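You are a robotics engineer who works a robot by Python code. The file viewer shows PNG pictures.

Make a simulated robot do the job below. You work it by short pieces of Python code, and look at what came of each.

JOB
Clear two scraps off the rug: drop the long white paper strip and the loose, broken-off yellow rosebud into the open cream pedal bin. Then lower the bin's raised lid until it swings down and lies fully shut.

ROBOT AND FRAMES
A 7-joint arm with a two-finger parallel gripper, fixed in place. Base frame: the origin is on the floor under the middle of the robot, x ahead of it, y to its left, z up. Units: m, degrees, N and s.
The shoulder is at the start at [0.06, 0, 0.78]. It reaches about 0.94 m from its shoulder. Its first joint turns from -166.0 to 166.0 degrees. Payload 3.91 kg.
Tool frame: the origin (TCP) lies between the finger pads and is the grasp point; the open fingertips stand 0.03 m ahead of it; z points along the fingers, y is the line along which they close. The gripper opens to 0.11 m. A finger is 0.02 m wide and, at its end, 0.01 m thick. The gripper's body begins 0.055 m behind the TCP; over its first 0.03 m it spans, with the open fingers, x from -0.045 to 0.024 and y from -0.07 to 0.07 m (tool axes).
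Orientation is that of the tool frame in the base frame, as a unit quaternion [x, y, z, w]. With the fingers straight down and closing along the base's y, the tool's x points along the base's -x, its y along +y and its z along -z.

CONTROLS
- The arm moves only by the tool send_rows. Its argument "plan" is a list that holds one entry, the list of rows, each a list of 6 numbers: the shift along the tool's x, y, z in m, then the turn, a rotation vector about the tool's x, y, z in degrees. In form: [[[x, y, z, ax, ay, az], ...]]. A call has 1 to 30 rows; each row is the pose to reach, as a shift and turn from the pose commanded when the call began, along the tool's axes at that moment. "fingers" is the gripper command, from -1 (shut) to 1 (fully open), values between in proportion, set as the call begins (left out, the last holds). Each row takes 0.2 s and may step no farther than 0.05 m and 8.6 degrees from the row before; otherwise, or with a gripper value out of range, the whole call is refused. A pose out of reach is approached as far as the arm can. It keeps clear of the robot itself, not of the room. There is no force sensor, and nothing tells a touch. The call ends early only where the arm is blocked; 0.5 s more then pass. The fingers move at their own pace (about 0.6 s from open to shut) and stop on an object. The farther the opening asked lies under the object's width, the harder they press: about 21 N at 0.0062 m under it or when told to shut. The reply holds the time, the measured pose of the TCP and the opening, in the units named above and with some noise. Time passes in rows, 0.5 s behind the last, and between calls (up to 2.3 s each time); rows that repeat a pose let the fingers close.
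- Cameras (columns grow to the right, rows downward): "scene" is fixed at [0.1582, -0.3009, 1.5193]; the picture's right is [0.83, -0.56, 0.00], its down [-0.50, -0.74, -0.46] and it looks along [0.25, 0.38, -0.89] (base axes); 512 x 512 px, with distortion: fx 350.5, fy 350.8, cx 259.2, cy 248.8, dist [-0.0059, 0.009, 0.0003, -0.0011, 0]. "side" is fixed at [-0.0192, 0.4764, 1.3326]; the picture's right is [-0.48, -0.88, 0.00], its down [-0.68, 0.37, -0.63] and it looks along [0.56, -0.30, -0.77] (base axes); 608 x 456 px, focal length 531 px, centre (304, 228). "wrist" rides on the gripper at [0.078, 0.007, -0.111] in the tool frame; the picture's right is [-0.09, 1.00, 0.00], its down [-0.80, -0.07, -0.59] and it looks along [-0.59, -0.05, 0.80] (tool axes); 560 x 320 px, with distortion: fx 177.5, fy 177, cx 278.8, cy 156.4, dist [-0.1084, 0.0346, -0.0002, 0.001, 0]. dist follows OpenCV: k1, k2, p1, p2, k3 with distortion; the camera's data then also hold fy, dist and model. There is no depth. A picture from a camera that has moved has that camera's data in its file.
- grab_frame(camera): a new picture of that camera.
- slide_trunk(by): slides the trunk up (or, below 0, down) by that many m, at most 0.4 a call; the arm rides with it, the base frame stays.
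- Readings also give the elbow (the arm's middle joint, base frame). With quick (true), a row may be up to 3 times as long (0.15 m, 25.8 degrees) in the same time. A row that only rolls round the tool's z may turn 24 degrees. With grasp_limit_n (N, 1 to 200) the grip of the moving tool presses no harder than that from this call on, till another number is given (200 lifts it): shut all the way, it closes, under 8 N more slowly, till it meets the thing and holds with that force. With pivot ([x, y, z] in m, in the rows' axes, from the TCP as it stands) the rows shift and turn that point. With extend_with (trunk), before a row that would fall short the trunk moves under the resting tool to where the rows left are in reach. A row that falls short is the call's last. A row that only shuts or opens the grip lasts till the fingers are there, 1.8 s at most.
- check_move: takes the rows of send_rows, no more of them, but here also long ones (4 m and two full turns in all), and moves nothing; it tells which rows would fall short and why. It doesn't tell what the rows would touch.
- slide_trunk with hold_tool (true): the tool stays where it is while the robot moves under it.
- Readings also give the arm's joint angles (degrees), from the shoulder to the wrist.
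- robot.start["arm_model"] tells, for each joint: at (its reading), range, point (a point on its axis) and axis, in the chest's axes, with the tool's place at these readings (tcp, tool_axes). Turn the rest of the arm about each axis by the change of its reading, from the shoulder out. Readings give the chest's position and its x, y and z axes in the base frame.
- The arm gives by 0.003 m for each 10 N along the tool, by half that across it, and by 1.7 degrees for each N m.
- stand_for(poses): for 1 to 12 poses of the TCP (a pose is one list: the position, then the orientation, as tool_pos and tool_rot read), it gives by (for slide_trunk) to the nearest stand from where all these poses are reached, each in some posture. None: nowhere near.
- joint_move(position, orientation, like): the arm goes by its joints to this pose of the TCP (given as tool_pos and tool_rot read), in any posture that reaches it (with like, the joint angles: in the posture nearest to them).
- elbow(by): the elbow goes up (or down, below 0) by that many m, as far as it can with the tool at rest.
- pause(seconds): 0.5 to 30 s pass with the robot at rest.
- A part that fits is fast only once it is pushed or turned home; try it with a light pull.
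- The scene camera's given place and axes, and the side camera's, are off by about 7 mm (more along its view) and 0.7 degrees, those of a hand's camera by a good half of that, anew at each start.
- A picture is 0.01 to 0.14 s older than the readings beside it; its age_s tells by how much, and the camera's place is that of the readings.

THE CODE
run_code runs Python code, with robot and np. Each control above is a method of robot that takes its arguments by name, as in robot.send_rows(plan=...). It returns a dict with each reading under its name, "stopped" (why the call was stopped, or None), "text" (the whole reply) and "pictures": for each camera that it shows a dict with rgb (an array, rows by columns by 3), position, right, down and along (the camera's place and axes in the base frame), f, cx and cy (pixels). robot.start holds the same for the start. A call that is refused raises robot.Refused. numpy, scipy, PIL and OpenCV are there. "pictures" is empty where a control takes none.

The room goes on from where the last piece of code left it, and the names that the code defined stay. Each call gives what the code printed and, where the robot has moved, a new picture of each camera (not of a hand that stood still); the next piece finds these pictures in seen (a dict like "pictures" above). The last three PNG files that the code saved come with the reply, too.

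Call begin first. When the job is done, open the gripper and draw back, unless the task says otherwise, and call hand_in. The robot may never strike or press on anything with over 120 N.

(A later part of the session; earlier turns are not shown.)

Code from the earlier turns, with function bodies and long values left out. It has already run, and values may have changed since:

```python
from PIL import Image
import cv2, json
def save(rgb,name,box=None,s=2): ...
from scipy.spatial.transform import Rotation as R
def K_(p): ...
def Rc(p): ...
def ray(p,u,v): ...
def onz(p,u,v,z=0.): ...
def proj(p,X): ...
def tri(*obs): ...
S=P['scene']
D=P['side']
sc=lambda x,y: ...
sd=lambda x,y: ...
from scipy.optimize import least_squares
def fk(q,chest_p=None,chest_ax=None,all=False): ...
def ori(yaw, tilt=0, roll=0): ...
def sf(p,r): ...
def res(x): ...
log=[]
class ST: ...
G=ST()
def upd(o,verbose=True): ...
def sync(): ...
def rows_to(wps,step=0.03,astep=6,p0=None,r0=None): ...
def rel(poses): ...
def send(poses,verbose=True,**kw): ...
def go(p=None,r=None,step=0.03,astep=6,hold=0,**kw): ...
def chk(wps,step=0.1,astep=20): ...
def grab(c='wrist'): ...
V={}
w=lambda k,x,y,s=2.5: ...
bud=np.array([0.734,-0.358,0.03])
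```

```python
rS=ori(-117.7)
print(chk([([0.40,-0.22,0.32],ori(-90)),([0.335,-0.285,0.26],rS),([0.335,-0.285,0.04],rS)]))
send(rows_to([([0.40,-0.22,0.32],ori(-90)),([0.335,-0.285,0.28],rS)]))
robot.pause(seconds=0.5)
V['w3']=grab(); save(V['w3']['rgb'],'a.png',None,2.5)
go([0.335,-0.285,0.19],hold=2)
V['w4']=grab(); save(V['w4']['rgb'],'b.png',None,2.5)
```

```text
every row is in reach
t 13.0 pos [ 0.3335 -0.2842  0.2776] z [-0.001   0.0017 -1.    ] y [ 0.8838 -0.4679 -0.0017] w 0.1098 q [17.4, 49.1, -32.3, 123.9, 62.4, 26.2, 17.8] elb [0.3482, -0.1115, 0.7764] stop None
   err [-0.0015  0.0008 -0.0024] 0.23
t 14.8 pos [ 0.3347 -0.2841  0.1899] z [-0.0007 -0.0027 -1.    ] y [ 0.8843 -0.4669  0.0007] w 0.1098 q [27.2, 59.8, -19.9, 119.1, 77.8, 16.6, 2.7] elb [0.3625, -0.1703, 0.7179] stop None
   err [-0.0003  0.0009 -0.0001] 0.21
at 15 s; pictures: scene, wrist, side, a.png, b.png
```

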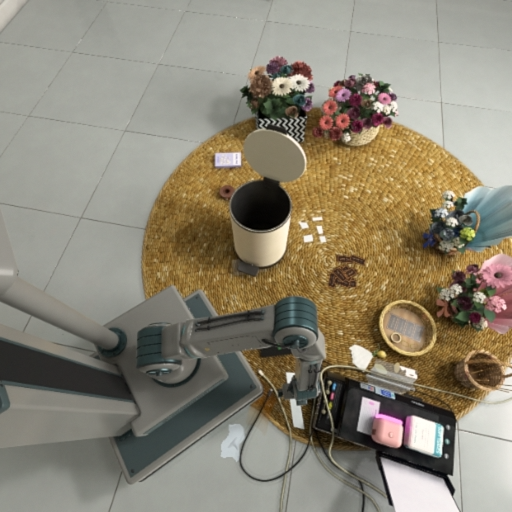

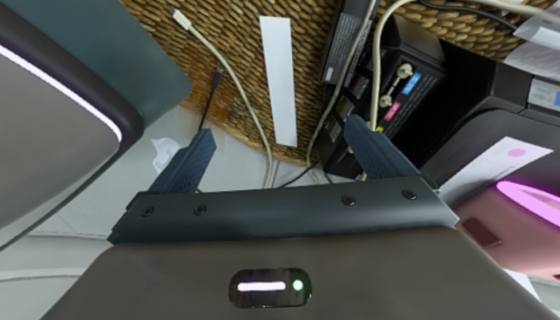

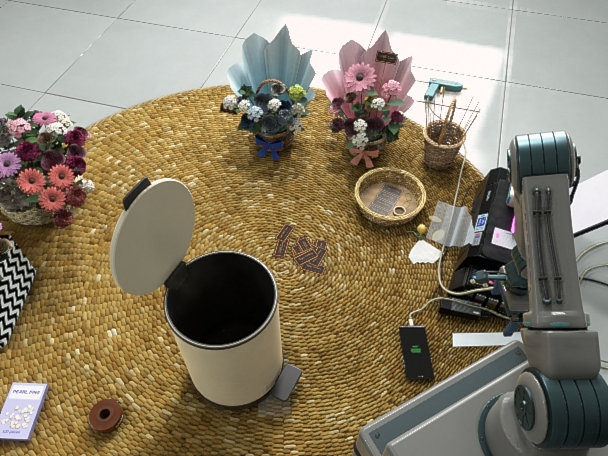

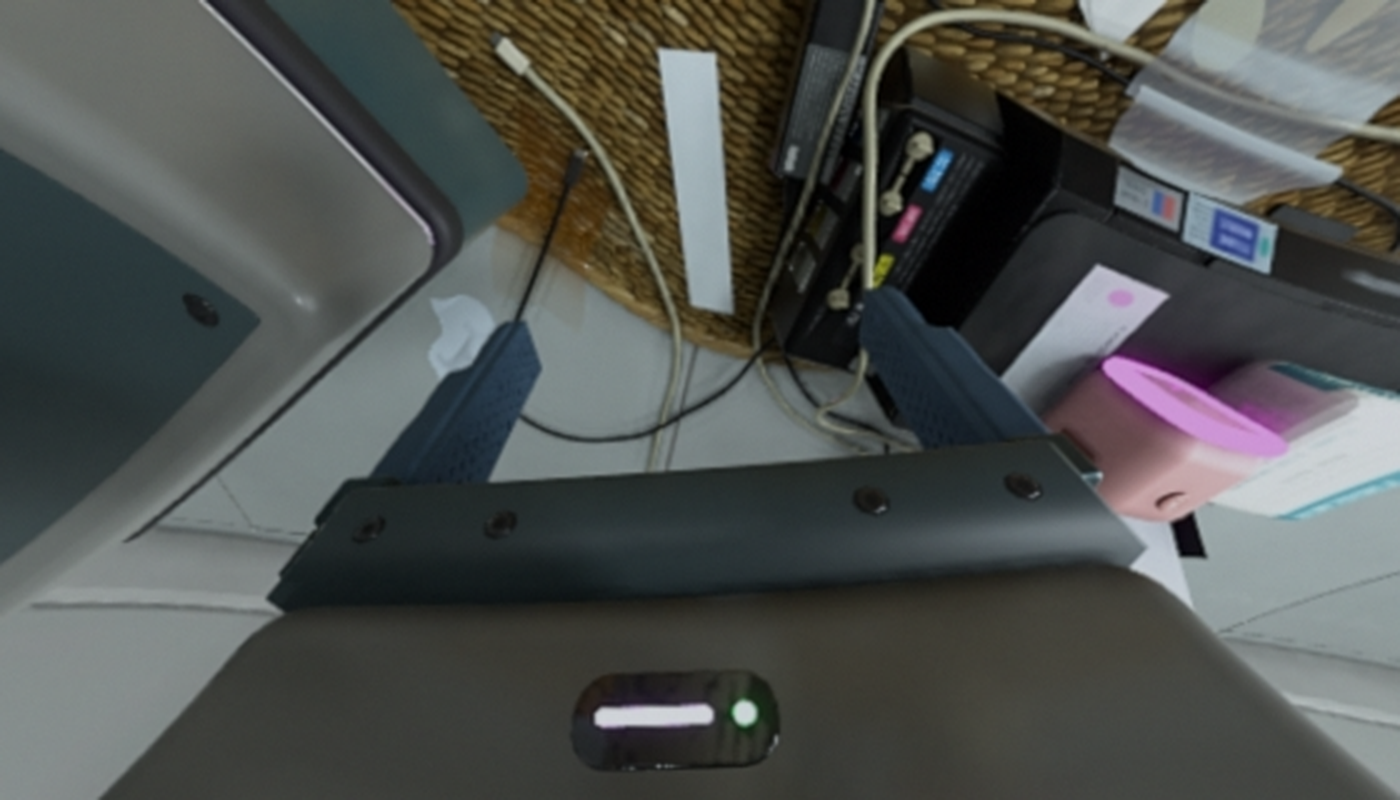

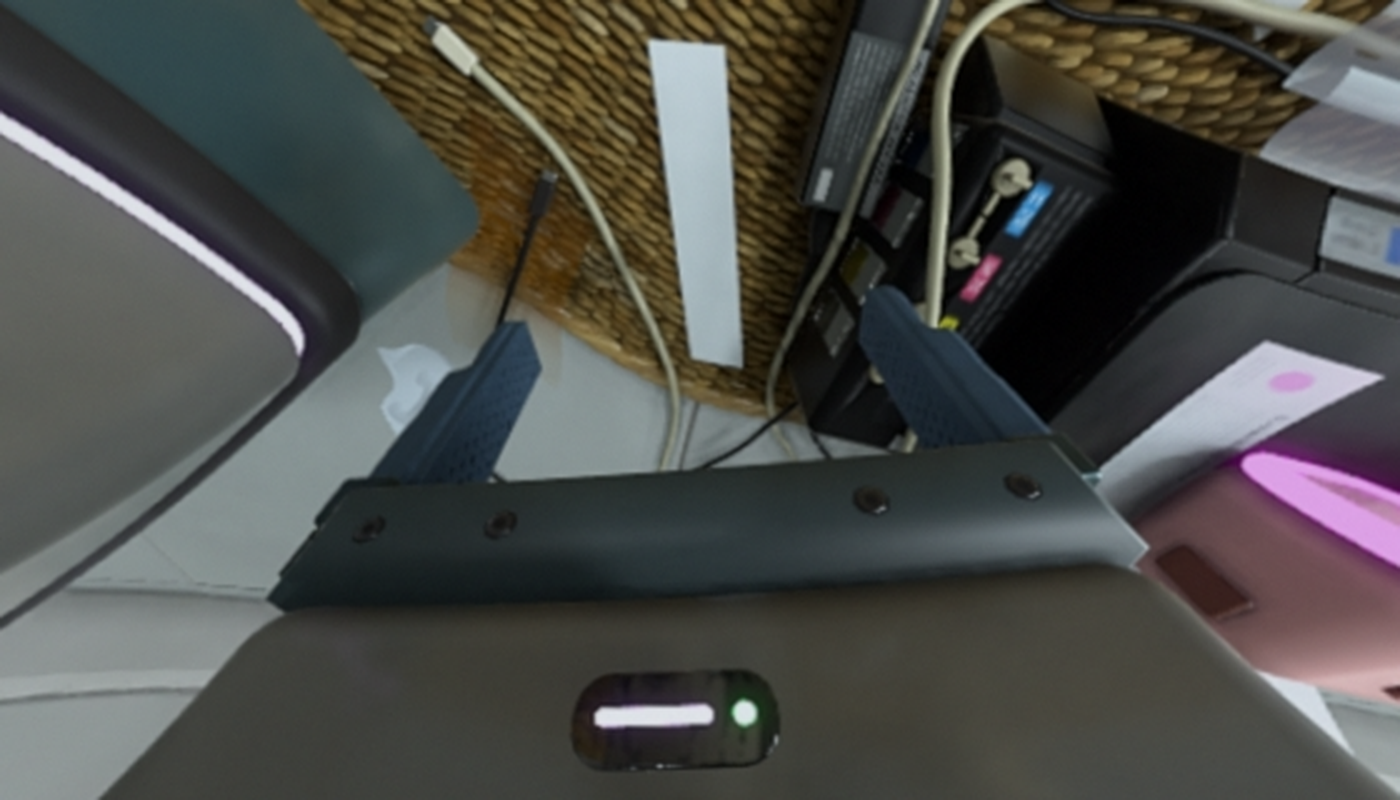

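```python
obs={'c1':[('w1',681,95),('w3',659,49),('w4',649,40)],
'c2':[('w1',681,135),('w2',448,31),('w3',716,53),('w4',725,45)],
'c3':[('w1',503,128),('w2',218,101),('w3',691,305),('w4',691,358)],
'c4':[('w1',505,166),('w2',264,161),('w3',734,314),('w4',743,368)],
'cyan':[('w1',628,281),('w2',450,277),('w3',937,171),('w4',1029,209)],
'mag':[('w1',597,272),('w2',407,278),('w3',907,224),('w4',980,278)],
'bricklabel':[('w1',624,193),('w2',407,153),('w3',791,158),('w4',824,185)],
'card':[('w1',598,374),('w3',1098,264),('w4',1267,340)],
'plug':[('w3',510,55),('w4',455,48)],
'bplug':[('w1',606,24),('w3',579,157),('w4',548,180)],
'basecorner':[('w3',527,190),('w4',478,222)],
'platecorner':[('w3',433,245),('w4',300,355)]}
for k,v in obs.items(): print(k,tri(*[w(*a) for a in v]))
```

```text
c1 (array([ 0.3648, -0.1939,  0.067 ]), [0.0071, 0.0032, 0.0043])
c2 (array([ 0.3943, -0.2138,  0.0315]), [0.0082, 0.002, 0.0033, 0.0041])
c3 (array([ 0.2722, -0.3691,  0.0146]), [0.0072, 0.0036, 0.0056, 0.0049])
c4 (array([ 0.3015, -0.3966,  0.0174]), [0.0071, 0.0035, 0.0052, 0.0052])
cyan (array([ 0.4706, -0.3337,  0.1115]), [0.0099, 0.0026, 0.004, 0.0051])
mag (array([ 0.4445, -0.3556,  0.1099]), [0.0096, 0.0022, 0.0044, 0.0054])
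bricklabel (array([ 0.4037, -0.294 ,  0.0588]), [0.0092, 0.002, 0.004, 0.0051])
card (array([ 0.5252, -0.4162,  0.1546]), [0.0097, 0.0045, 0.0052])
plug (array([ 0.2706, -0.1261, -0.0074]), [0.0003, 0.0003])
bplug (array([ 0.2691, -0.2147,  0.0096]), [0.0092, 0.0047, 0.0045])
basecorner (array([ 0.2311, -0.206 ,  0.0374]), [0.0005, 0.0005])
platecorner (array([ 0.2443, -0.206 ,  0.1961]), [0.0021, 0.0021])
at 15 s; pictures: none, as the robot has not moved
```

```python
def snap(name,png=None):
    o=robot.pause(seconds=0.5); upd(o,False)
    V[name]=grab()
    if png: save(V[name]['rgb'],png,None,2.5)
go([0.335,-0.285,0.27]); 
go([0.45,-0.12,0.27],ori(-110)); snap('w5')
go([0.55,-0.08,0.22],ori(-70,10)); snap('w6')
go([0.60,-0.16,0.22],ori(-20,0)); snap('w7','b.png')
go([0.50,-0.05,0.22],ori(-20,0)); snap('w8')
V['S']=S;V['D']=D
def ortho(p,x0,x1,y0,y1,z,res=0.001):
    xs=np.arange(x0,x1,res);ys=np.arange(y1,y0,-res)
    X,Y=np.meshgrid(xs,ys);Pp=np.stack([X.ravel(),Y.ravel(),np.full(X.size,z)],1)
    c=(Pp-np.array(p['position']))@Rc(p)
    K,Dd=K_(p);zz=np.maximum(c[:,2],1e-3);x=c[:,0]/zz;y=c[:,1]/zz;r2=x*x+y*y
    rad=1+Dd[0]*r2+Dd[1]*r2*r2
    u=K[0,0]*(x*rad+2*Dd[2]*x*y+Dd[3]*(r2+2*x*x))+K[0,2];v=K[1,1]*(y*rad+Dd[2]*(r2+2*y*y)+2*Dd[3]*x*y)+K[1,2]
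    bad=(c[:,2]<0.01)|(r2>6)
    u[bad]=-10;v[bad]=-10
    return cv2.remap(np.asarray(p['rgb']).astype(np.uint8),u.reshape(X.shape).astype(np.float32),v.reshape(X.shape).astype(np.float32),cv2.INTER_CUBIC)
B=(0.2,0.95,-0.45,0.25)
ims=[ortho(V[k],*B,0.015) for k in ['w2','w5','w6','w7','w8','D']]
Image.fromarray(np.vstack([np.hstack(ims[:3]),np.hstack(ims[3:])])).resize((1687,1050)).save('a.png')
```

```text
t 15.9 pos [ 0.3334 -0.283   0.2695] z [ 0.  0. -1.] y [ 0.8843 -0.467   0.    ] w 0.1098 q [18.6, 50.1, -30.7, 123.9, 64.5, 24.8, 15.7] elb [0.3481, -0.1175, 0.7743] stop None
   err [-0.0016  0.002  -0.0005] 0.14
t 17.7 pos [ 0.4485 -0.121   0.2686] z [-0.0021 -0.0039 -1.    ] y [ 0.939  -0.3438 -0.0007] w 0.1098 q [-9.1, 51.4, -30.6, 120.7, 60.8, 26.5, 40.4] elb [0.3754, 0.0276, 0.766] stop None
   err [-0.0015 -0.001  -0.0014] 0.28
t 20.1 pos [ 0.5493 -0.0788  0.2187] z [ 0.0526 -0.161  -0.9856] y [ 0.9402  0.3406 -0.0054] w 0.1098 q [-16.8, 62.7, -28.6, 103.7, 47.0, 21.9, 28.4] elb [0.4019, 0.0859, 0.7007] stop None
   err [-0.0007  0.0012 -0.0013] 0.41
t 22.8 pos [ 0.5994 -0.16    0.2201] z [-0.0016  0.0023 -1.    ] y [0.3371 0.9415 0.0016] w 0.1098 q [4.9, 65.6, -17.2, 85.0, 27.7, 34.9, -16.0] elb [0.4153, -0.0412, 0.6801] stop None
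   err [-0.0006  0.      0.0001] 0.34
t 24.8 pos [ 0.4998 -0.0499  0.2197] z [ 0.  0. -1.] y [0.3389 0.9408 0.    ] w 0.1098 q [-2.7, 55.8, -10.8, 111.4, 32.2, 16.9, -14.7] elb [0.3964, 0.0067, 0.738] stop None
   err [-0.0002  0.0001 -0.0003] 0.19
at 25 s; pictures: scene, wrist, side, b.png, a.png
```

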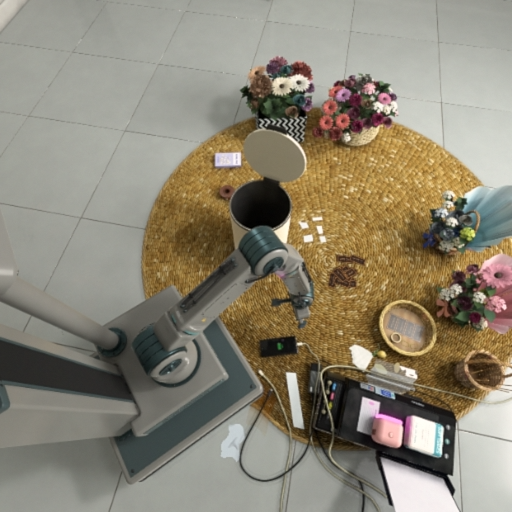

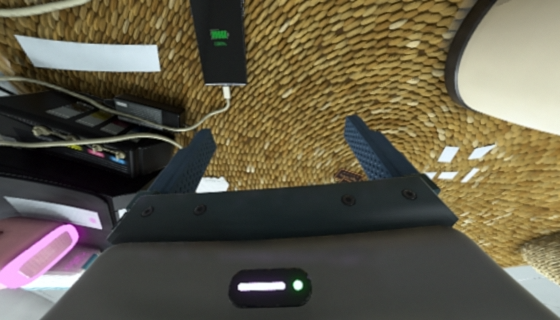

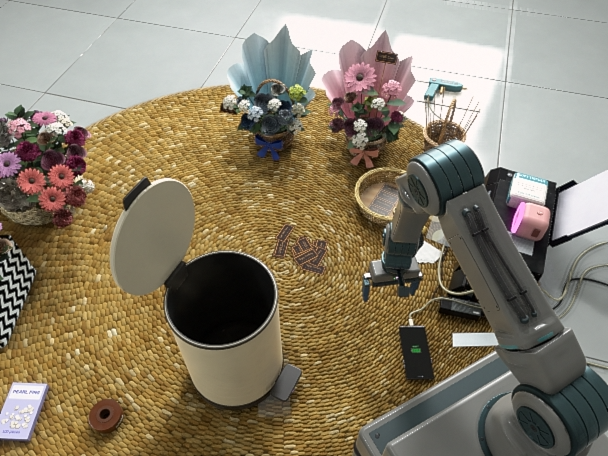

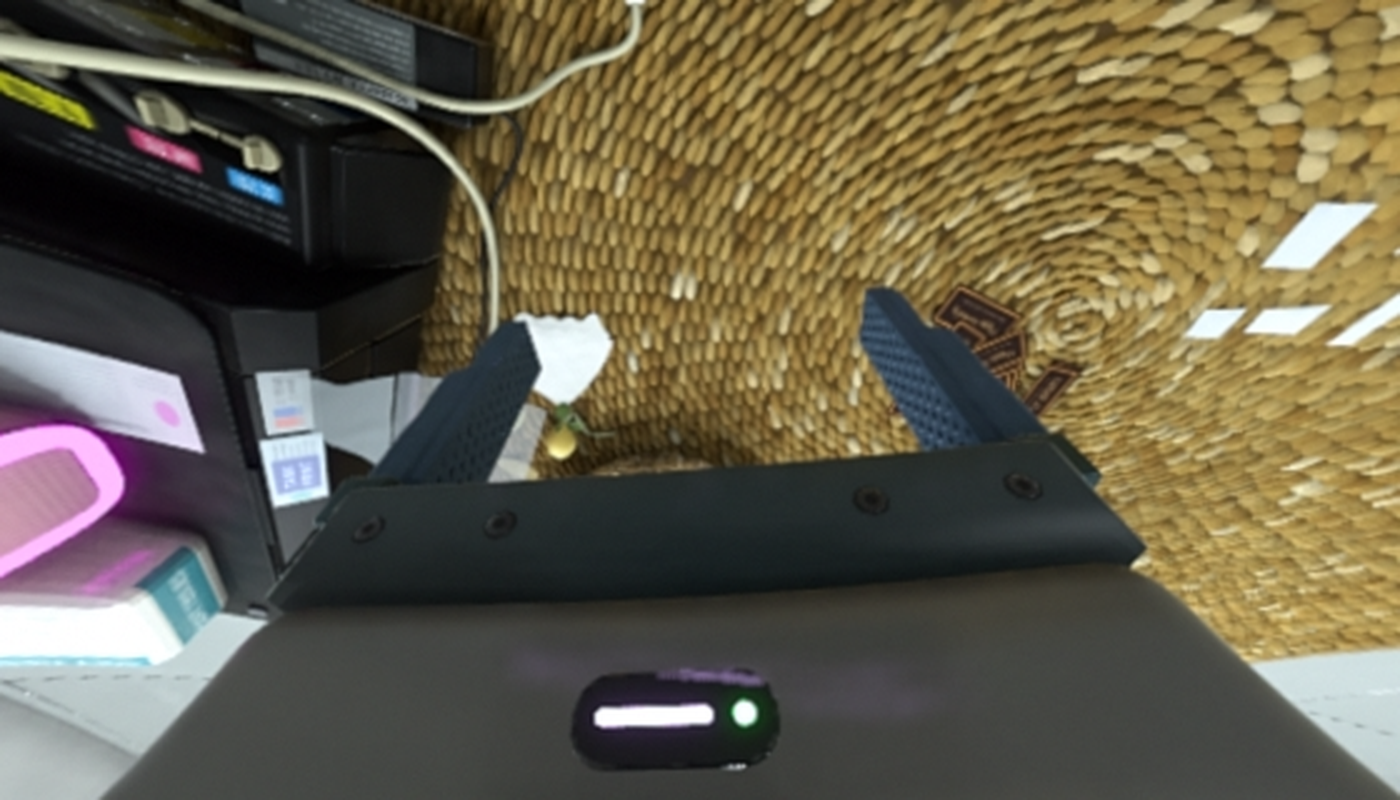

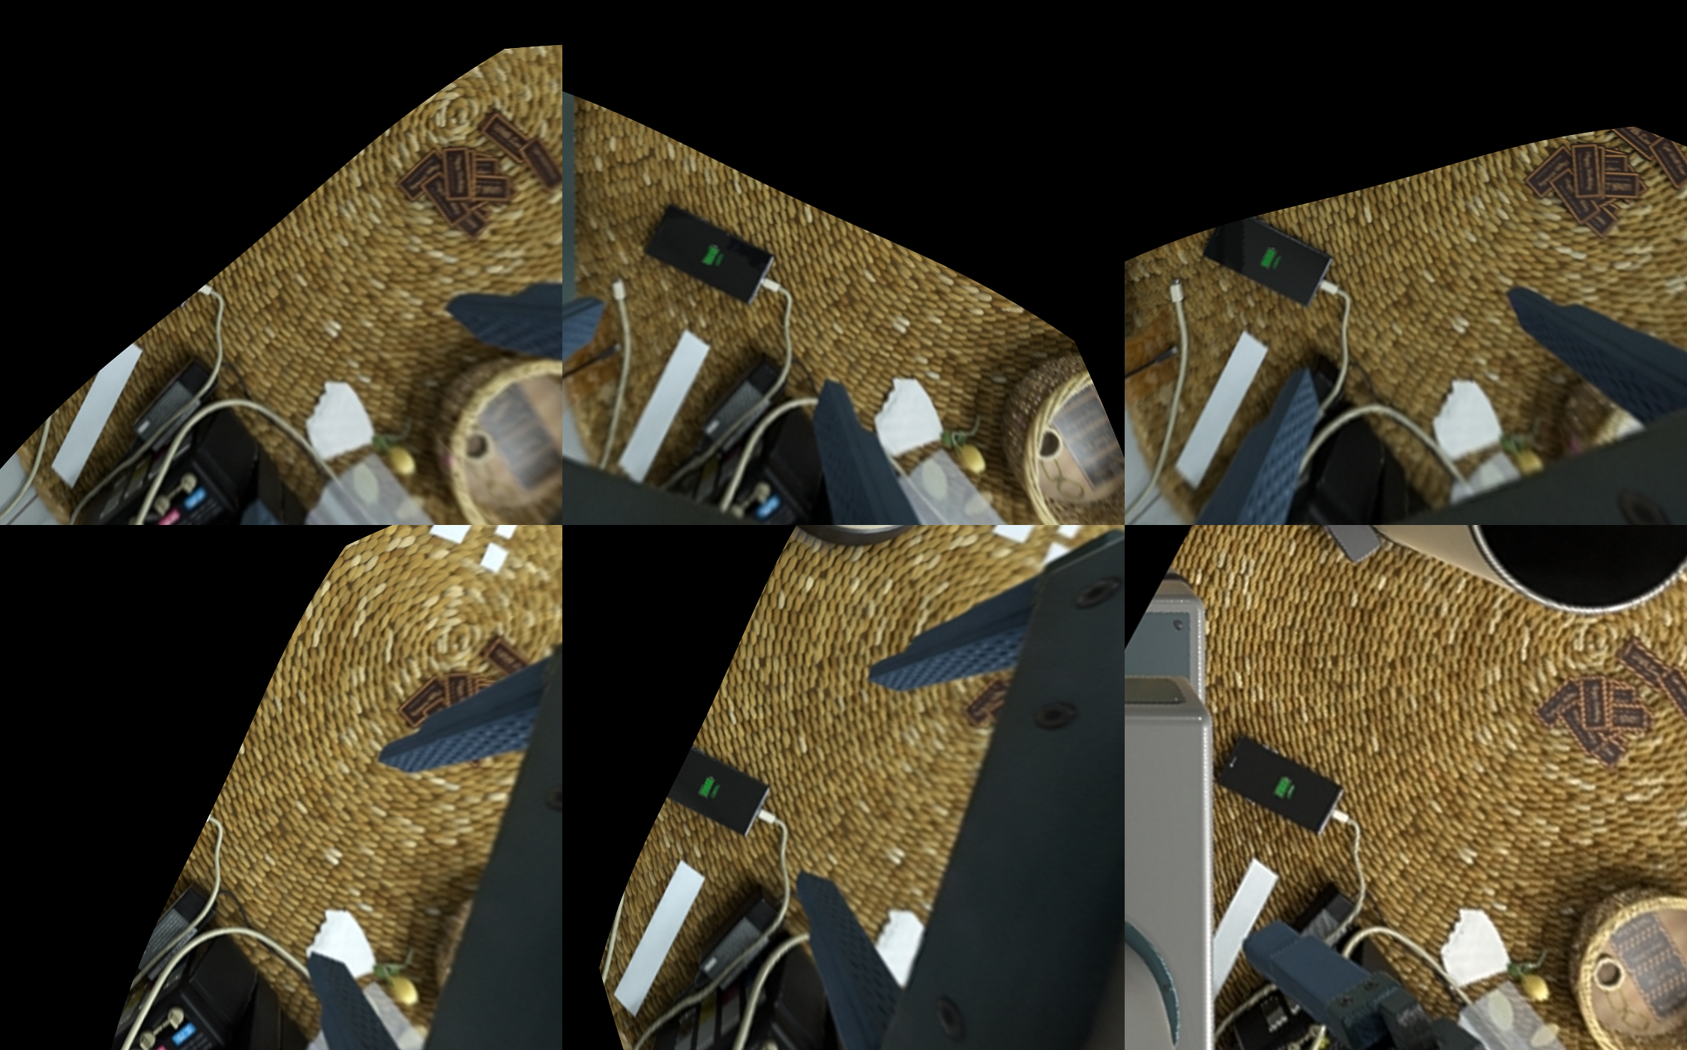

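```python
def rugmask(im):
    h=cv2.cvtColor(im,cv2.COLOR_RGB2HSV)
    m=((h[...,0]>12)&(h[...,0]<30)&(h[...,1]>70)&(h[...,2]>20)).astype(np.float32)
    return cv2.blur(m,(41,41))
B=(0.2,0.95,-0.45,0.25);Z0=0.015
def matches(keys,cams):
    O={k:ortho(cams[k],*B,Z0) for k in keys}
    M={k:rugmask(O[k]) for k in keys}
    Gy={}
    for k in keys:
        g=cv2.cvtColor(O[k],cv2.COLOR_RGB2GRAY).astype(np.float32)
        g=cv2.GaussianBlur(g,(0,0),1.2); Gy[k]=(g-cv2.GaussianBlur(g,(0,0),12))/(cv2.GaussianBlur(g,(0,0),12)+5)
    out=[];h=24;sr=22
    for i,a in enumerate(keys):
        for b in keys[i+1:]:
            n=0
            for y in range(50,650,35):
                for x in range(50,700,35):
                    if M[a][y,x]<0.93 or M[b][y,x]<0.93: continue
                    if (B[0]+x*.001>0.76 and B[3]-y*.001<-0.2): continue
                    r=cv2.matchTemplate(Gy[b][y-h-sr:y+h+sr+1,x-h-sr:x+h+sr+1],Gy[a][y-h:y+h+1,x-h:x+h+1],cv2.TM_CCOEFF_NORMED)
                    _,mx,_,(u,v)=cv2.minMaxLoc(r)
                    if mx<0.7 or min(u,v)==0 or max(u,v)==2*sr: continue
                    du=0.5*(r[v,u-1]-r[v,u+1])/(r[v,u-1]-2*r[v,u]+r[v,u+1]);dv=0.5*(r[v-1,u]-r[v+1,u])/(r[v-1,u]-2*r[v,u]+r[v+1,u])
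                    Xa=[B[0]+x*.001,B[3]-y*.001,Z0];Xb=[B[0]+(x+u+du-sr)*.001,B[3]-(y+v+dv-sr)*.001,Z0]
                    da=np.array(Xa)-cams[a]['position'];db=np.array(Xb)-cams[b]['position']
                    out.append((a,b,da@Rc(cams[a]),db@Rc(cams[b])));n+=1
            if n: print(a,b,n,end='; ')
    return out
keys=['w1','w2','w3','w4','w5','w6','w7','w8','D','S']
MT=matches(keys,V)
def corr(p,x):
    q=dict(p);Rm=Rc(p);q['position']=np.array(p['position'])+Rm@x[3:6];Rn=Rm@R.from_rotvec(x[:3]).as_matrix()
    q['right'],q['down'],q['along']=Rn.T;return q
wk=[k for k in keys if k[0]=='w']
def camsof(x):
    C={}
    for i,k in enumerate(wk): C[k]=corr(V[k],x[0:6]+x[19+6*i:25+6*i])
    C['D']=corr(V['D'],x[6:12]);C['S']=corr(V['S'],x[12:18]);return C
A_=np.array([m[2] for m in MT]);B_=np.array([m[3] for m in MT]);ka=np.array([m[0] for m in MT]);kb=np.array([m[1] for m in MT])
def gp(C,ks,d,z):
    out=np.zeros((len(d),2))
    for k in C:
        s=ks==k
        if s.any():
            dd=d[s]@Rc(C[k]).T;o=C[k]['position'];out[s]=(o+dd*((z-o[2])/dd[:,2:]))[:,:2]
    return out
sig=np.r_[[.005]*3,[.003]*3,[.008]*3,[.007]*3,[.008]*3,[.007]*3,1,np.tile([.002]*3+[.0005]*3,len(wk))]
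sig[19:25]*=5
def rs_(x,raw=False):
    C=camsof(x);e=gp(C,ka,A_,x[18])-gp(C,kb,B_,x[18])
    if raw: return e
    e=e/0.0015; e=e/np.sqrt(np.sqrt(1+(e**2).sum(1,keepdims=True)))
    return np.r_[e.ravel()*0.5,x/sig]
x0=np.zeros(19+6*len(wk));x0[18]=0.015
f=least_squares(rs_,x0,x_scale=np.minimum(sig,.01));XC=f.x
print();print('before',np.median(np.linalg.norm(rs_(x0,True),axis=1)),'after',np.median(np.linalg.norm(rs_(XC,True),axis=1)))
print(XC[:6],XC[6:12],XC[12:18],'rug z',XC[18]);print(XC[19:].reshape(-1,6))
C=camsof(XC)
wc=lambda k,x,y,s=2.5:(C[k],x/s-.5,y/s-.5)
for k,v in obs.items(): print(k,tri(*[wc(*a) for a in v]))
for k in ['c1','c2','c3','c4']: print(k,[onz(*wc(*a),XC[18]+.001)[:2] for a in obs[k]])
```

```text
w1 w2 47; w1 w3 3; w1 w4 2; w1 w5 32; w1 w6 51; w1 w7 80; w1 w8 77; w1 D 92; w1 S 118; w2 w5 29; w2 w6 49; w2 w7 52; w2 w8 30; w2 D 58; w2 S 59; w3 w4 6; w3 w5 4; w3 w6 4; w3 S 4; w4 w5 2; w4 w6 2; w4 S 2; w5 w6 40; w5 w7 30; w5 w8 27; w5 D 43; w5 S 48; w6 w7 45; w6 w8 45; w6 D 64; w6 S 63; w7 w8 43; w7 D 71; w7 S 83; w8 D 73; w8 S 79; D S 129; 
before 0.008707415288719555 after 0.00037162431792153115
[0.0005 0.0034 0.0072 0.001  0.0044 0.0057] [-0.0057 -0.0016 -0.0003  0.004  -0.0051 -0.01  ] [-0.0039 -0.002  -0.0055  0.0051  0.0006  0.0131] rug z 0.01093453403305847
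[[ 0.0025  0.0016 -0.0004  0.0015 -0.     -0.0011]
 [-0.0009  0.0012  0.0018 -0.0001  0.0004 -0.0006]
 [ 0.0003 -0.0001 -0.0001 -0.     -0.     -0.    ]
 [ 0.0001 -0.0007 -0.0004 -0.0002  0.     -0.    ]
 [ 0.0008 -0.0006  0.0004  0.     -0.0002  0.0001]
 [ 0.0003 -0.     -0.0001 -0.     -0.0002  0.0009]
 [-0.0002  0.0001  0.0004  0.0003  0.0002  0.0002]
 [-0.0004  0.0007 -0.001  -0.0001  0.     -0.0004]]
c1 (array([ 0.3654, -0.1952,  0.0121]), [0.0001, 0.0004, 0.0003])
c2 (array([ 0.3972, -0.2188,  0.0141]), [0.0009, 0.0006, 0.0005, 0.0007])
c3 (array([ 0.2748, -0.3726,  0.0111]), [0.0007, 0.0006, 0.0006, 0.001])
c4 (array([ 0.304 , -0.4004,  0.0138]), [0.0016, 0.0007, 0.0001, 0.0012])
cyan (array([ 0.4754, -0.3427,  0.1006]), [0.0015, 0.0012, 0.0001, 0.0016])
mag (array([ 0.4481, -0.364 ,  0.1006]), [0.0017, 0.001, 0.0004, 0.0015])
bricklabel (array([ 0.4067, -0.3015,  0.0454]), [0.0015, 0.0003, 0.0002, 0.0017])
card (array([ 0.5258, -0.4206,  0.1535]), [0.001, 0.0004, 0.0007])
plug (array([ 0.2728, -0.1354, -0.0012]), [0.0002, 0.0002])
bplug (array([ 0.272 , -0.2183,  0.0106]), [0.0006, 0.0005, 0.0002])
basecorner (array([ 0.2332, -0.2129,  0.0411]), [0.0006, 0.0006])
platecorner (array([ 0.2437, -0.2124,  0.1948]), [0.0019, 0.0019])
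c1 [array([ 0.3655, -0.1952]), array([ 0.365, -0.195]), array([ 0.3656, -0.1954])]
c2 [array([ 0.3969, -0.2181]), array([ 0.3969, -0.22  ]), array([ 0.3969, -0.2187]), array([ 0.398 , -0.2191])]
c3 [array([ 0.2745, -0.3718]), array([ 0.2759, -0.3722]), array([ 0.275 , -0.3717]), array([ 0.2748, -0.3733])]
c4 [array([ 0.3029, -0.3997]), array([ 0.3037, -0.4019]), array([ 0.3036, -0.4013]), array([ 0.3035, -0.4029])]
at 25 s; pictures: none, as the robot has not moved
```

```python
def cw(p): return corr(p,XC[:6])
def cs(p): return corr(p,XC[12:18])
def cd(p): return corr(p,XC[6:12])
def fw(wd): return float(np.clip(wd/0.11*2-1,-1,1))
def snap(name,png=None,s=2.5,box=None):
    o=robot.pause(seconds=0.5); upd(o,False)
    V[name]=grab(); C[name]=cw(V[name])
    if png: save(V[name]['rgb'],png,box,s)
rS=ori(-117.1); cS=np.array([0.3353,-0.297])
send(rows_to([([0.45,-0.12,0.27],ori(-80)),([*cS,0.26],rS)]),fingers=fw(0.06))
go([*cS,0.13]); snap('w9','a.png')
tp=lambda pts: G.mp+G.mr.apply(pts)
print(proj(C['w9'],tp([[.01,.03,.03],[-.01,.03,.03],[.01,-.03,.03],[-.01,-.03,.03]]))*2.5+1.25)
```

```text
t 29.3 pos [ 0.3349 -0.2969  0.2593] z [-0.0034 -0.0021 -1.    ] y [ 0.8912 -0.4536 -0.0021] w 0.0601 q [22.5, 51.2, -27.6, 121.5, 61.0, 23.2, 17.2] elb [0.348, -0.1367, 0.768] stop None
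   err [-0.0004  0.0001 -0.0007] 0.26
t 30.8 pos [ 0.3359 -0.2978  0.1292] z [-0.0041 -0.0048 -1.    ] y [ 0.8917 -0.4526 -0.0014] w 0.0601 q [37.5, 67.3, -9.6, 112.1, 76.7, 7.9, -1.0] elb [0.3449, -0.2247, 0.6686] stop None
   err [ 0.0006 -0.0008 -0.0008] 0.41
[[779.9453 290.8448]
 [779.2353 342.3333]
 [603.4988 306.3613]
 [614.9619 355.8142]]
at 31 s; pictures: scene, wrist, side, a.png
```

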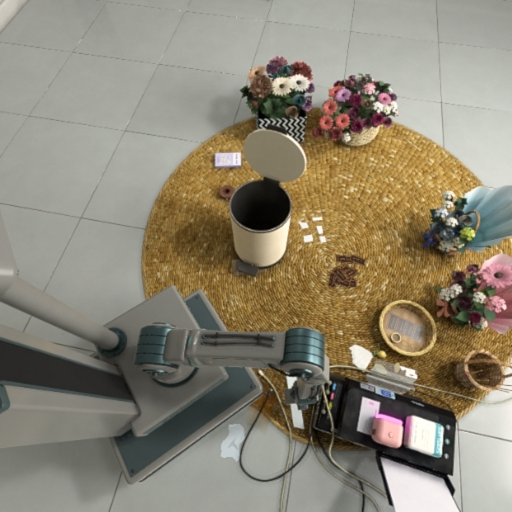

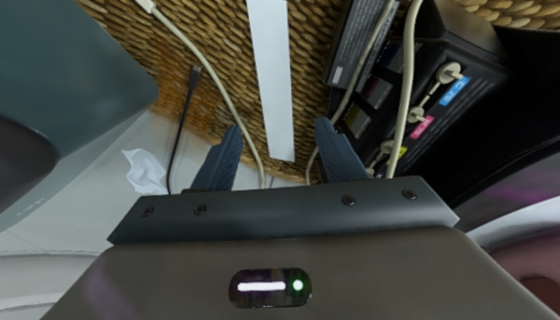

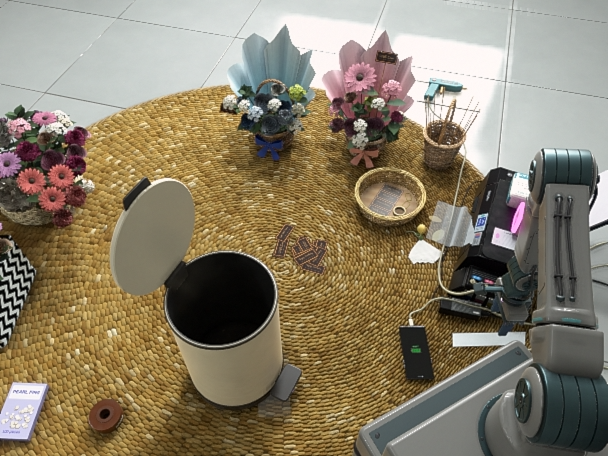

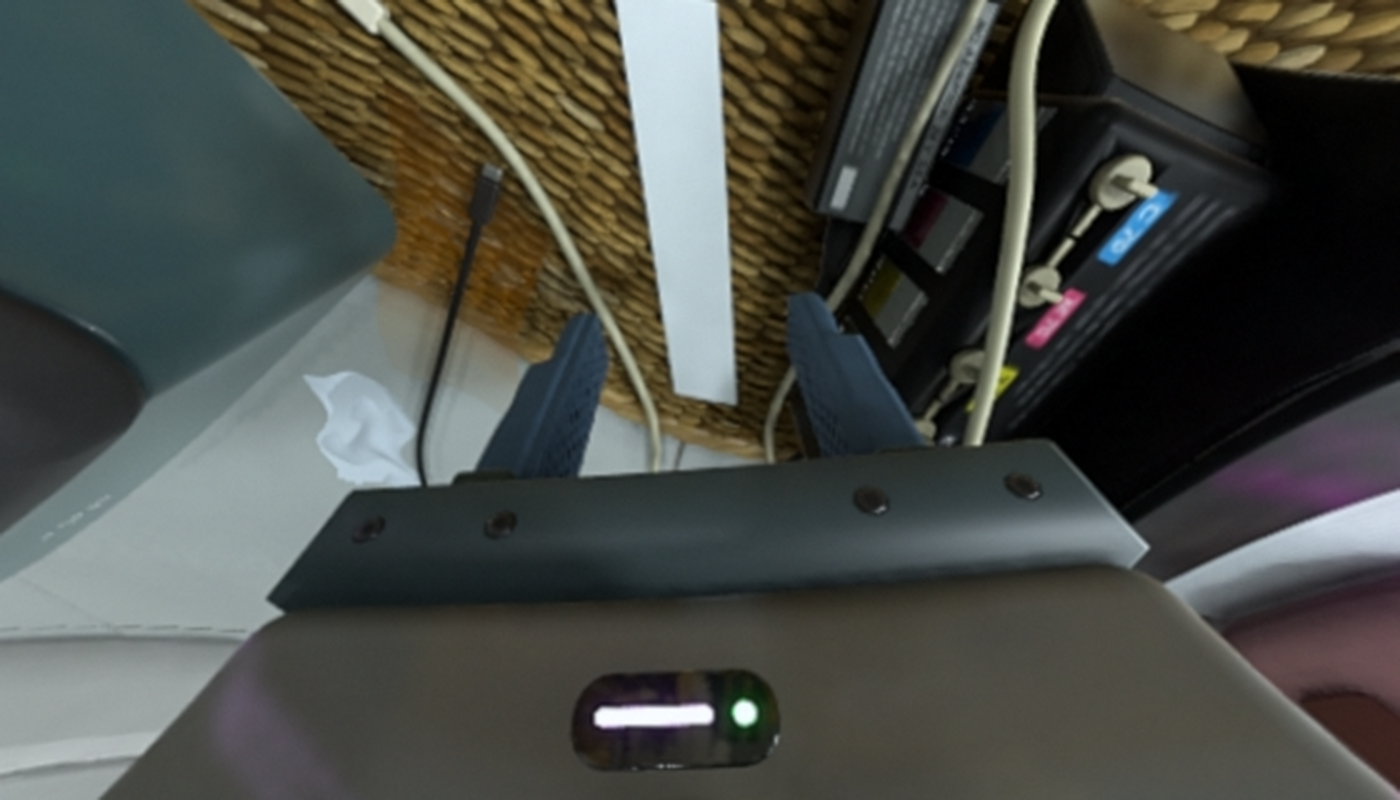

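```python
go([*cS,0.09],step=0.015); snap('w10','b.png')
go([*cS,0.062],step=0.01); snap('w11','a.png')
print(G.mp,G.o['joint angles'])
```

```text
t 32.2 pos [ 0.3349 -0.2968  0.0902] z [-0.0041 -0.0048 -1.    ] y [ 0.8917 -0.4526 -0.0014] w 0.0601 q [43.8, 72.5, -2.8, 108.1, 79.3, 1.4, -7.0] elb [0.3314, -0.2599, 0.6322] stop None
   err [-0.0004  0.0002  0.0002] 0.41
t 33.6 pos [ 0.3344 -0.2965  0.0604] z [-0.003  -0.0065 -1.    ] y [ 0.8917 -0.4526  0.0003] w 0.0601 q [48.6, 76.8, 2.3, 104.7, 77.1, -3.6, -8.2] elb [0.3127, -0.2832, 0.6052] stop None
   err [-0.0009  0.0005 -0.0016] 0.45
[ 0.3344 -0.2963  0.0605] [48.7, 76.8, 2.4, 104.7, 77.0, -3.7, -8.1]
at 34 s; pictures: scene, wrist, side, b.png, a.png
```

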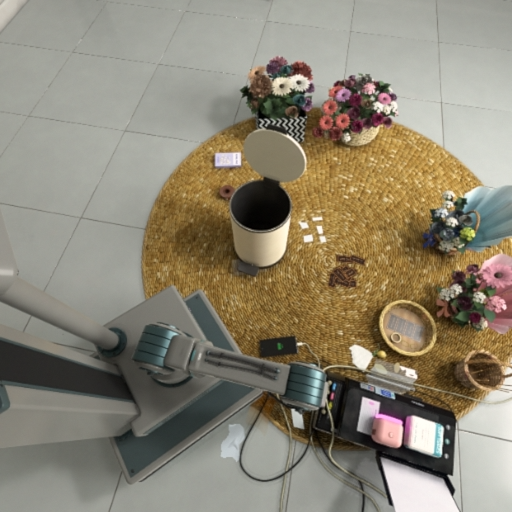

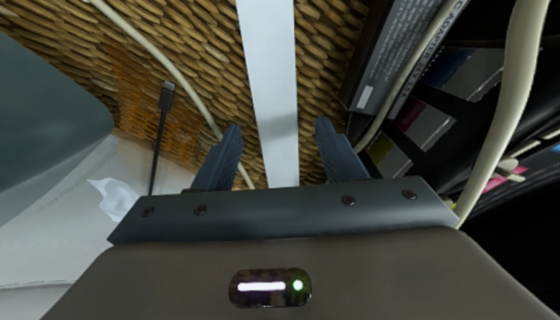

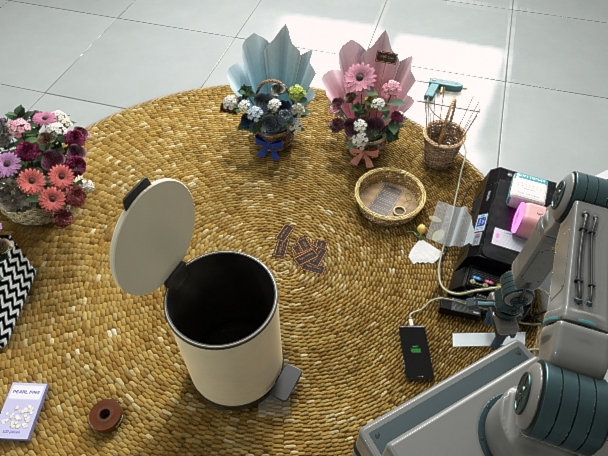

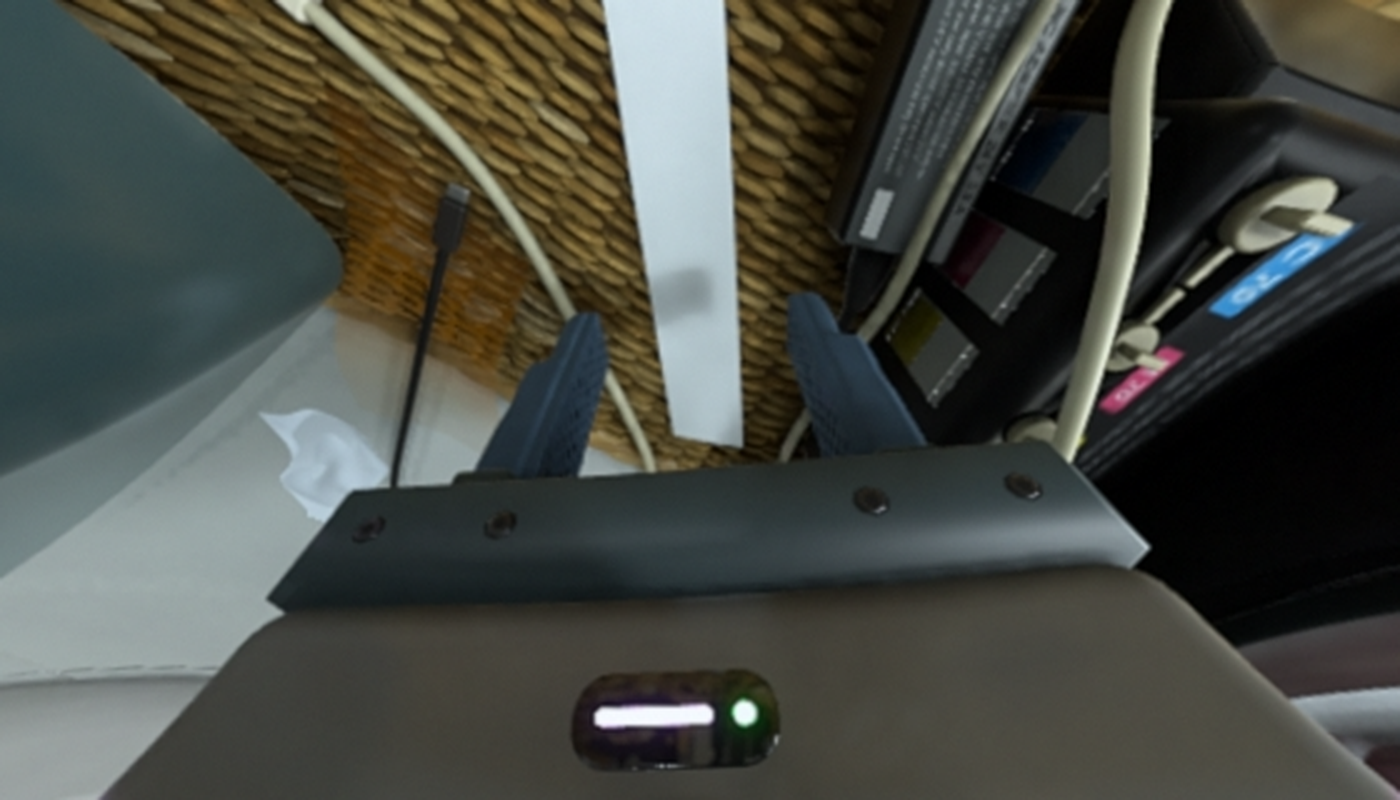

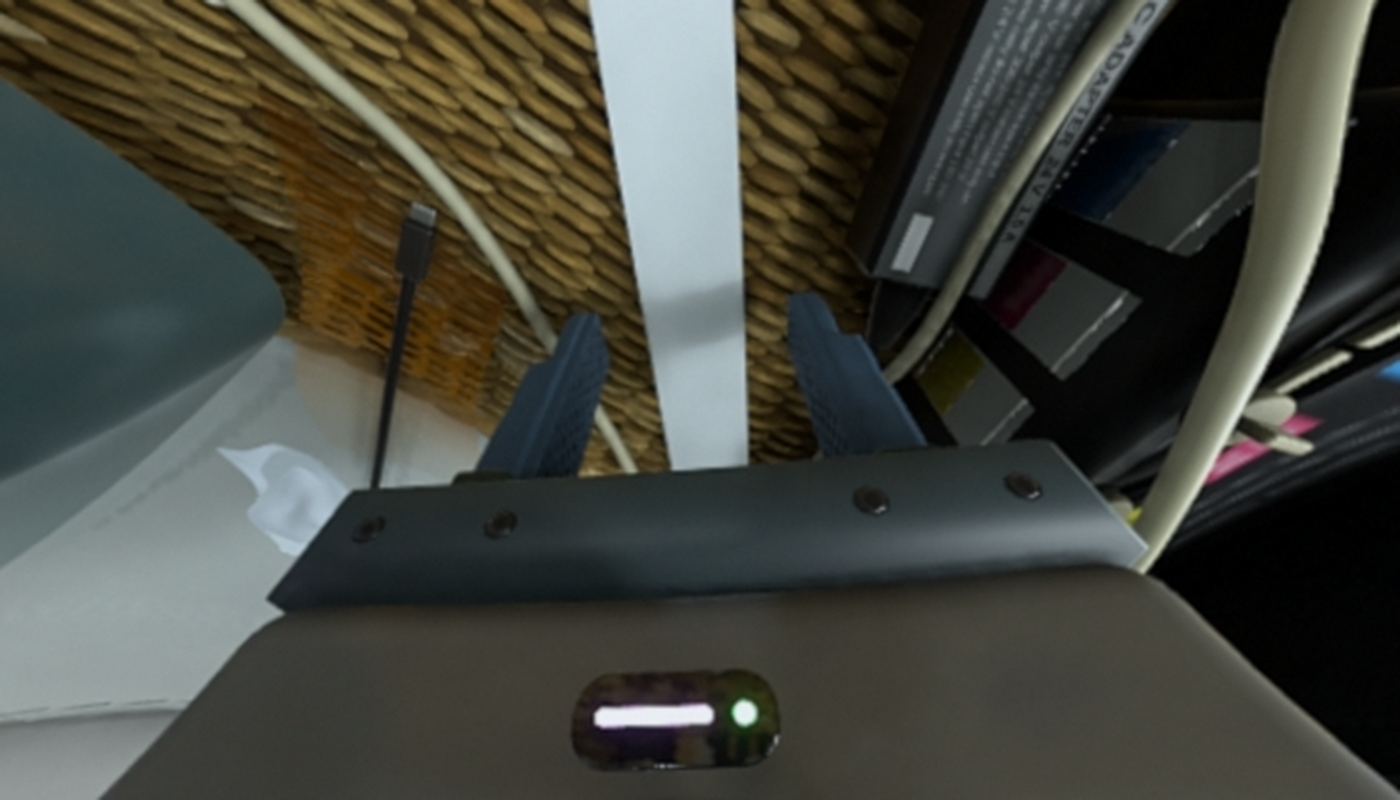

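```python
for z in np.arange(0.052,0.0335,-0.002):
    go([*cS,z],step=0.005,hold=1,verbose=False)
    print(round(z,4),G.mp,round(G.mp[2]-z,4),G.mr.as_matrix()[:,2])
    if G.mp[2]-z>0.0012: break
snap('w12','a.png',5,(190,60,370,200)); print(G.mp)
```

```text
0.052 [ 0.3349 -0.2959  0.0507] -0.0013 [-0.0024 -0.0038 -1.    ]
0.05 [ 0.3335 -0.2964  0.0483] -0.0017 [-0.0024 -0.0038 -1.    ]
0.048 [ 0.3334 -0.2963  0.0464] -0.0016 [-0.0024 -0.0038 -1.    ]
0.046 [ 0.3332 -0.2955  0.0447] -0.0013 [-0.0024 -0.0038 -1.    ]
0.044 [ 0.3336 -0.296   0.044 ] 0.0 [-0.0024 -0.0038 -1.    ]
0.042 [ 0.3322 -0.2969  0.0417] -0.0003 [-0.0024 -0.0038 -1.    ]
0.04 [ 0.3336 -0.2957  0.0396] -0.0004 [-0.0024 -0.0038 -1.    ]
0.038 [ 0.3334 -0.297   0.0386] 0.0006 [-0.0024 -0.0038 -1.    ]
0.036 [ 0.3336 -0.2972  0.0386] 0.0026 [-0.0024 -0.0038 -1.    ]
[ 0.3336 -0.2972  0.0385]
at 41 s; pictures: scene, wrist, side, a.png
```

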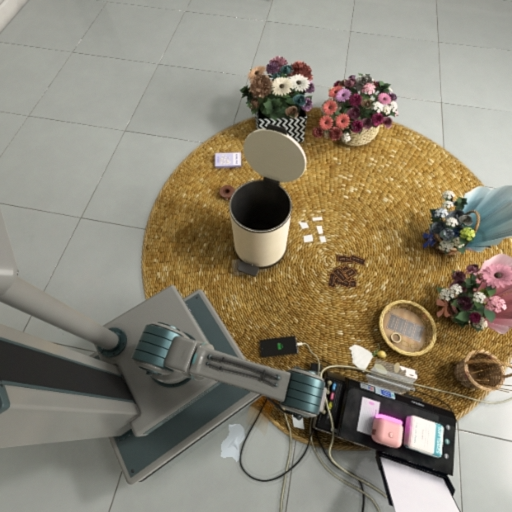

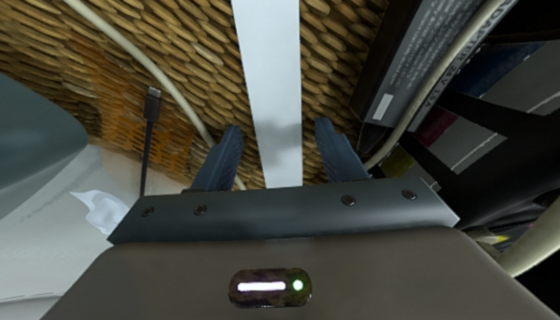

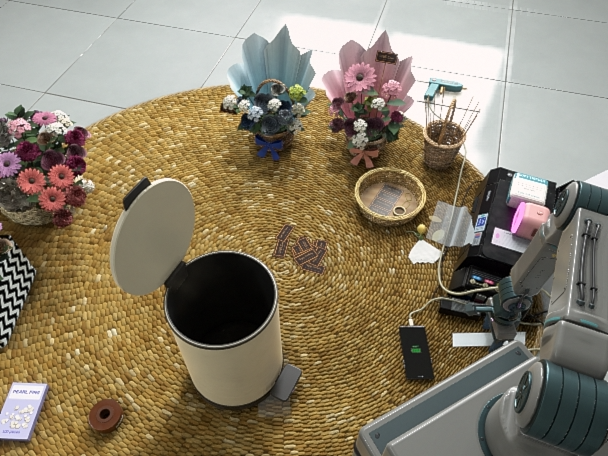

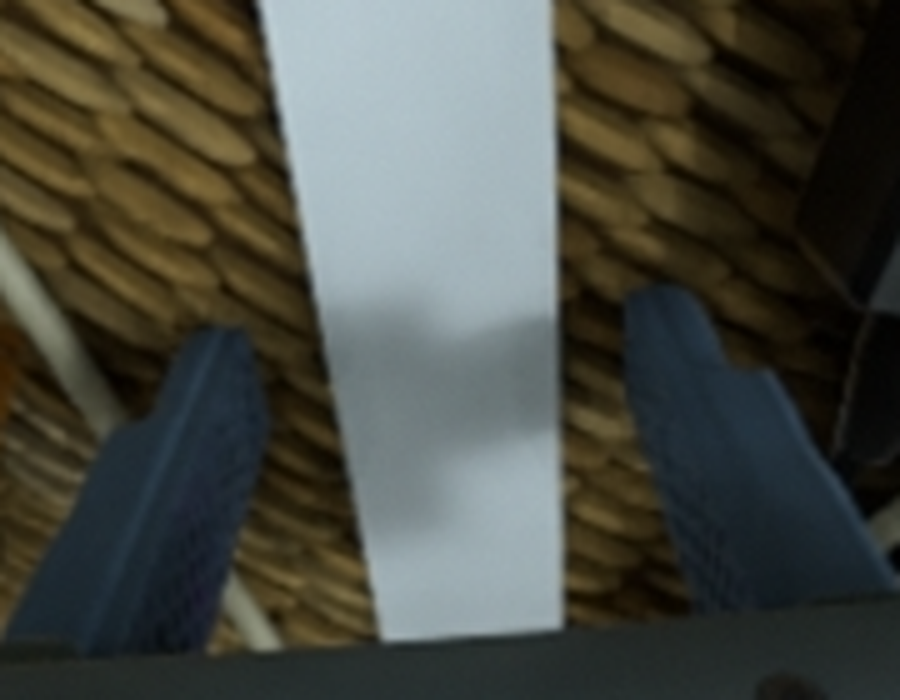

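```python
go([*cS,0.038],hold=1)
go(hold=6,fingers=-1,grasp_limit_n=8)
snap('w13','a.png',5,(190,60,370,200)); print(G.mp,G.o['gripper_width'])
```

```text
t 41.6 pos [ 0.3332 -0.2966  0.0386] z [-0.0024 -0.0038 -1.    ] y [ 0.8917 -0.4526 -0.0004] w 0.06 q [51.1, 80.3, 4.6, 102.0, 74.1, -6.0, -7.3] elb [0.3005, -0.2969, 0.5829] stop None
   err [-0.0021  0.0004  0.0006] 0.32
t 45.1 pos [ 0.3334 -0.2967  0.0385] z [ 0.001  -0.0017 -1.    ] y [ 0.8897 -0.4566  0.0017] w 0.0018 q [51.7, 80.4, 5.1, 102.0, 74.0, -6.2, -7.6] elb [0.3001, -0.2949, 0.5815] stop None
   err [-0.0019  0.0003  0.0005] 0.13
[ 0.3334 -0.2967  0.0385] 0.0018
at 46 s; pictures: scene, wrist, side, a.png
```

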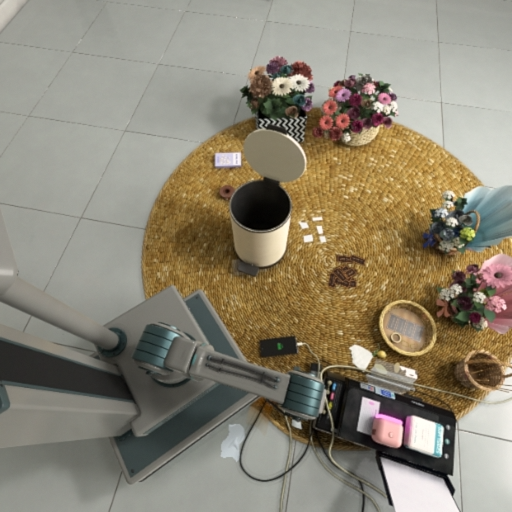

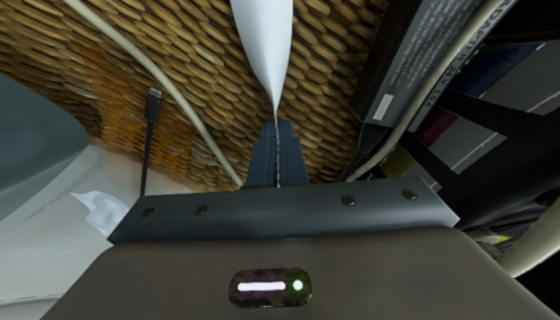

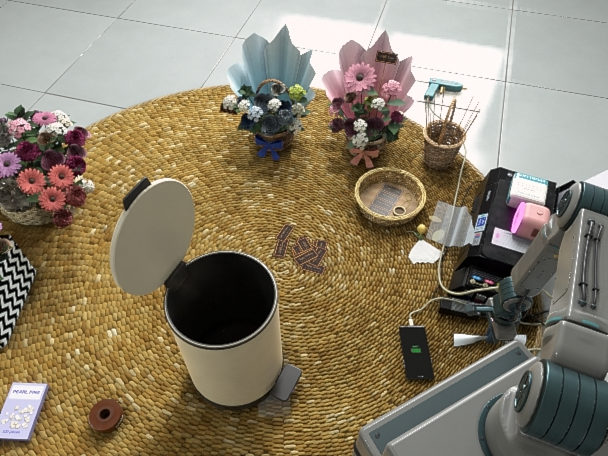

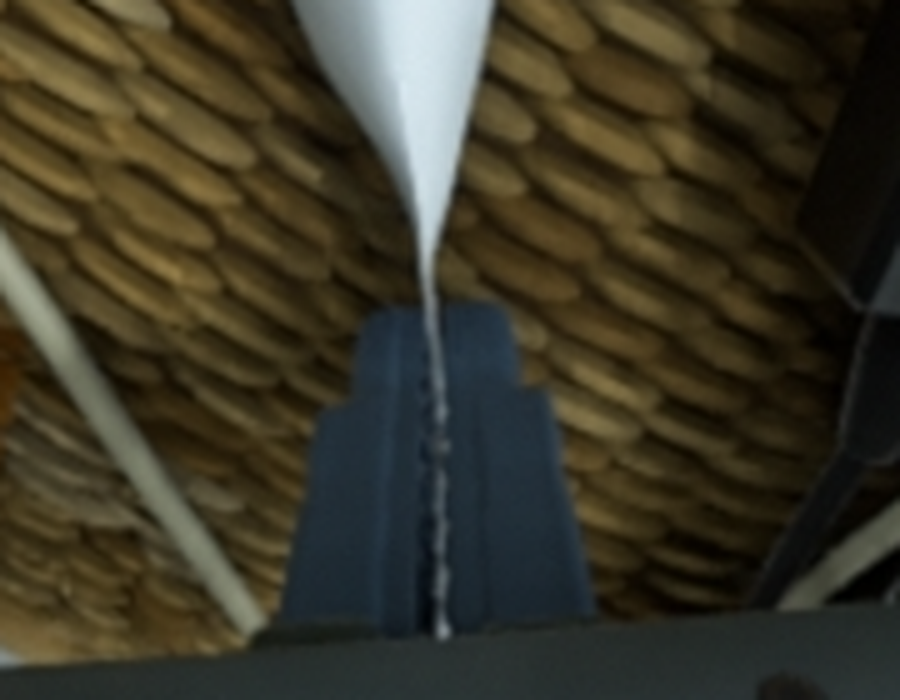

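```python
go(hold=2,fingers=-1,grasp_limit_n=15)
go([*cS,0.08],step=0.008)
go([*cS,0.27],step=0.02)
snap('w14','a.png'); print(G.o['gripper_width'])
save(grab('side')['rgb'],'b.png',(400,200,608,400),4)
```

```text
t 46.5 pos [ 0.3339 -0.296   0.0386] z [-0.0017 -0.001  -1.    ] y [ 0.8904 -0.4551 -0.001 ] w 0.0018 q [50.8, 80.3, 4.3, 101.9, 74.9, -5.4, -7.9] elb [0.3029, -0.2958, 0.5834] stop None
   err [-0.0014  0.001   0.0006] 0.12
t 48.5 pos [ 0.3324 -0.2979  0.0788] z [ 0.001  -0.0017 -1.    ] y [ 0.8897 -0.4566  0.0017] w 0.0018 q [48.3, 74.0, 1.6, 107.2, 76.6, -2.6, -7.3] elb [0.313, -0.2809, 0.6248] stop None
   err [-0.0029 -0.0009 -0.0012] 0.13
t 51.0 pos [ 0.3339 -0.2964  0.2708] z [-0.0038  0.0024 -1.    ] y [ 0.8904 -0.4551 -0.0045] w 0.0018 q [21.5, 49.9, -28.9, 121.8, 58.8, 24.5, 19.2] elb [0.3449, -0.132, 0.7731] stop None
   err [-0.0014  0.0006  0.0008] 0.26
0.0018
at 52 s; pictures: scene, wrist, side, a.png, b.png
```

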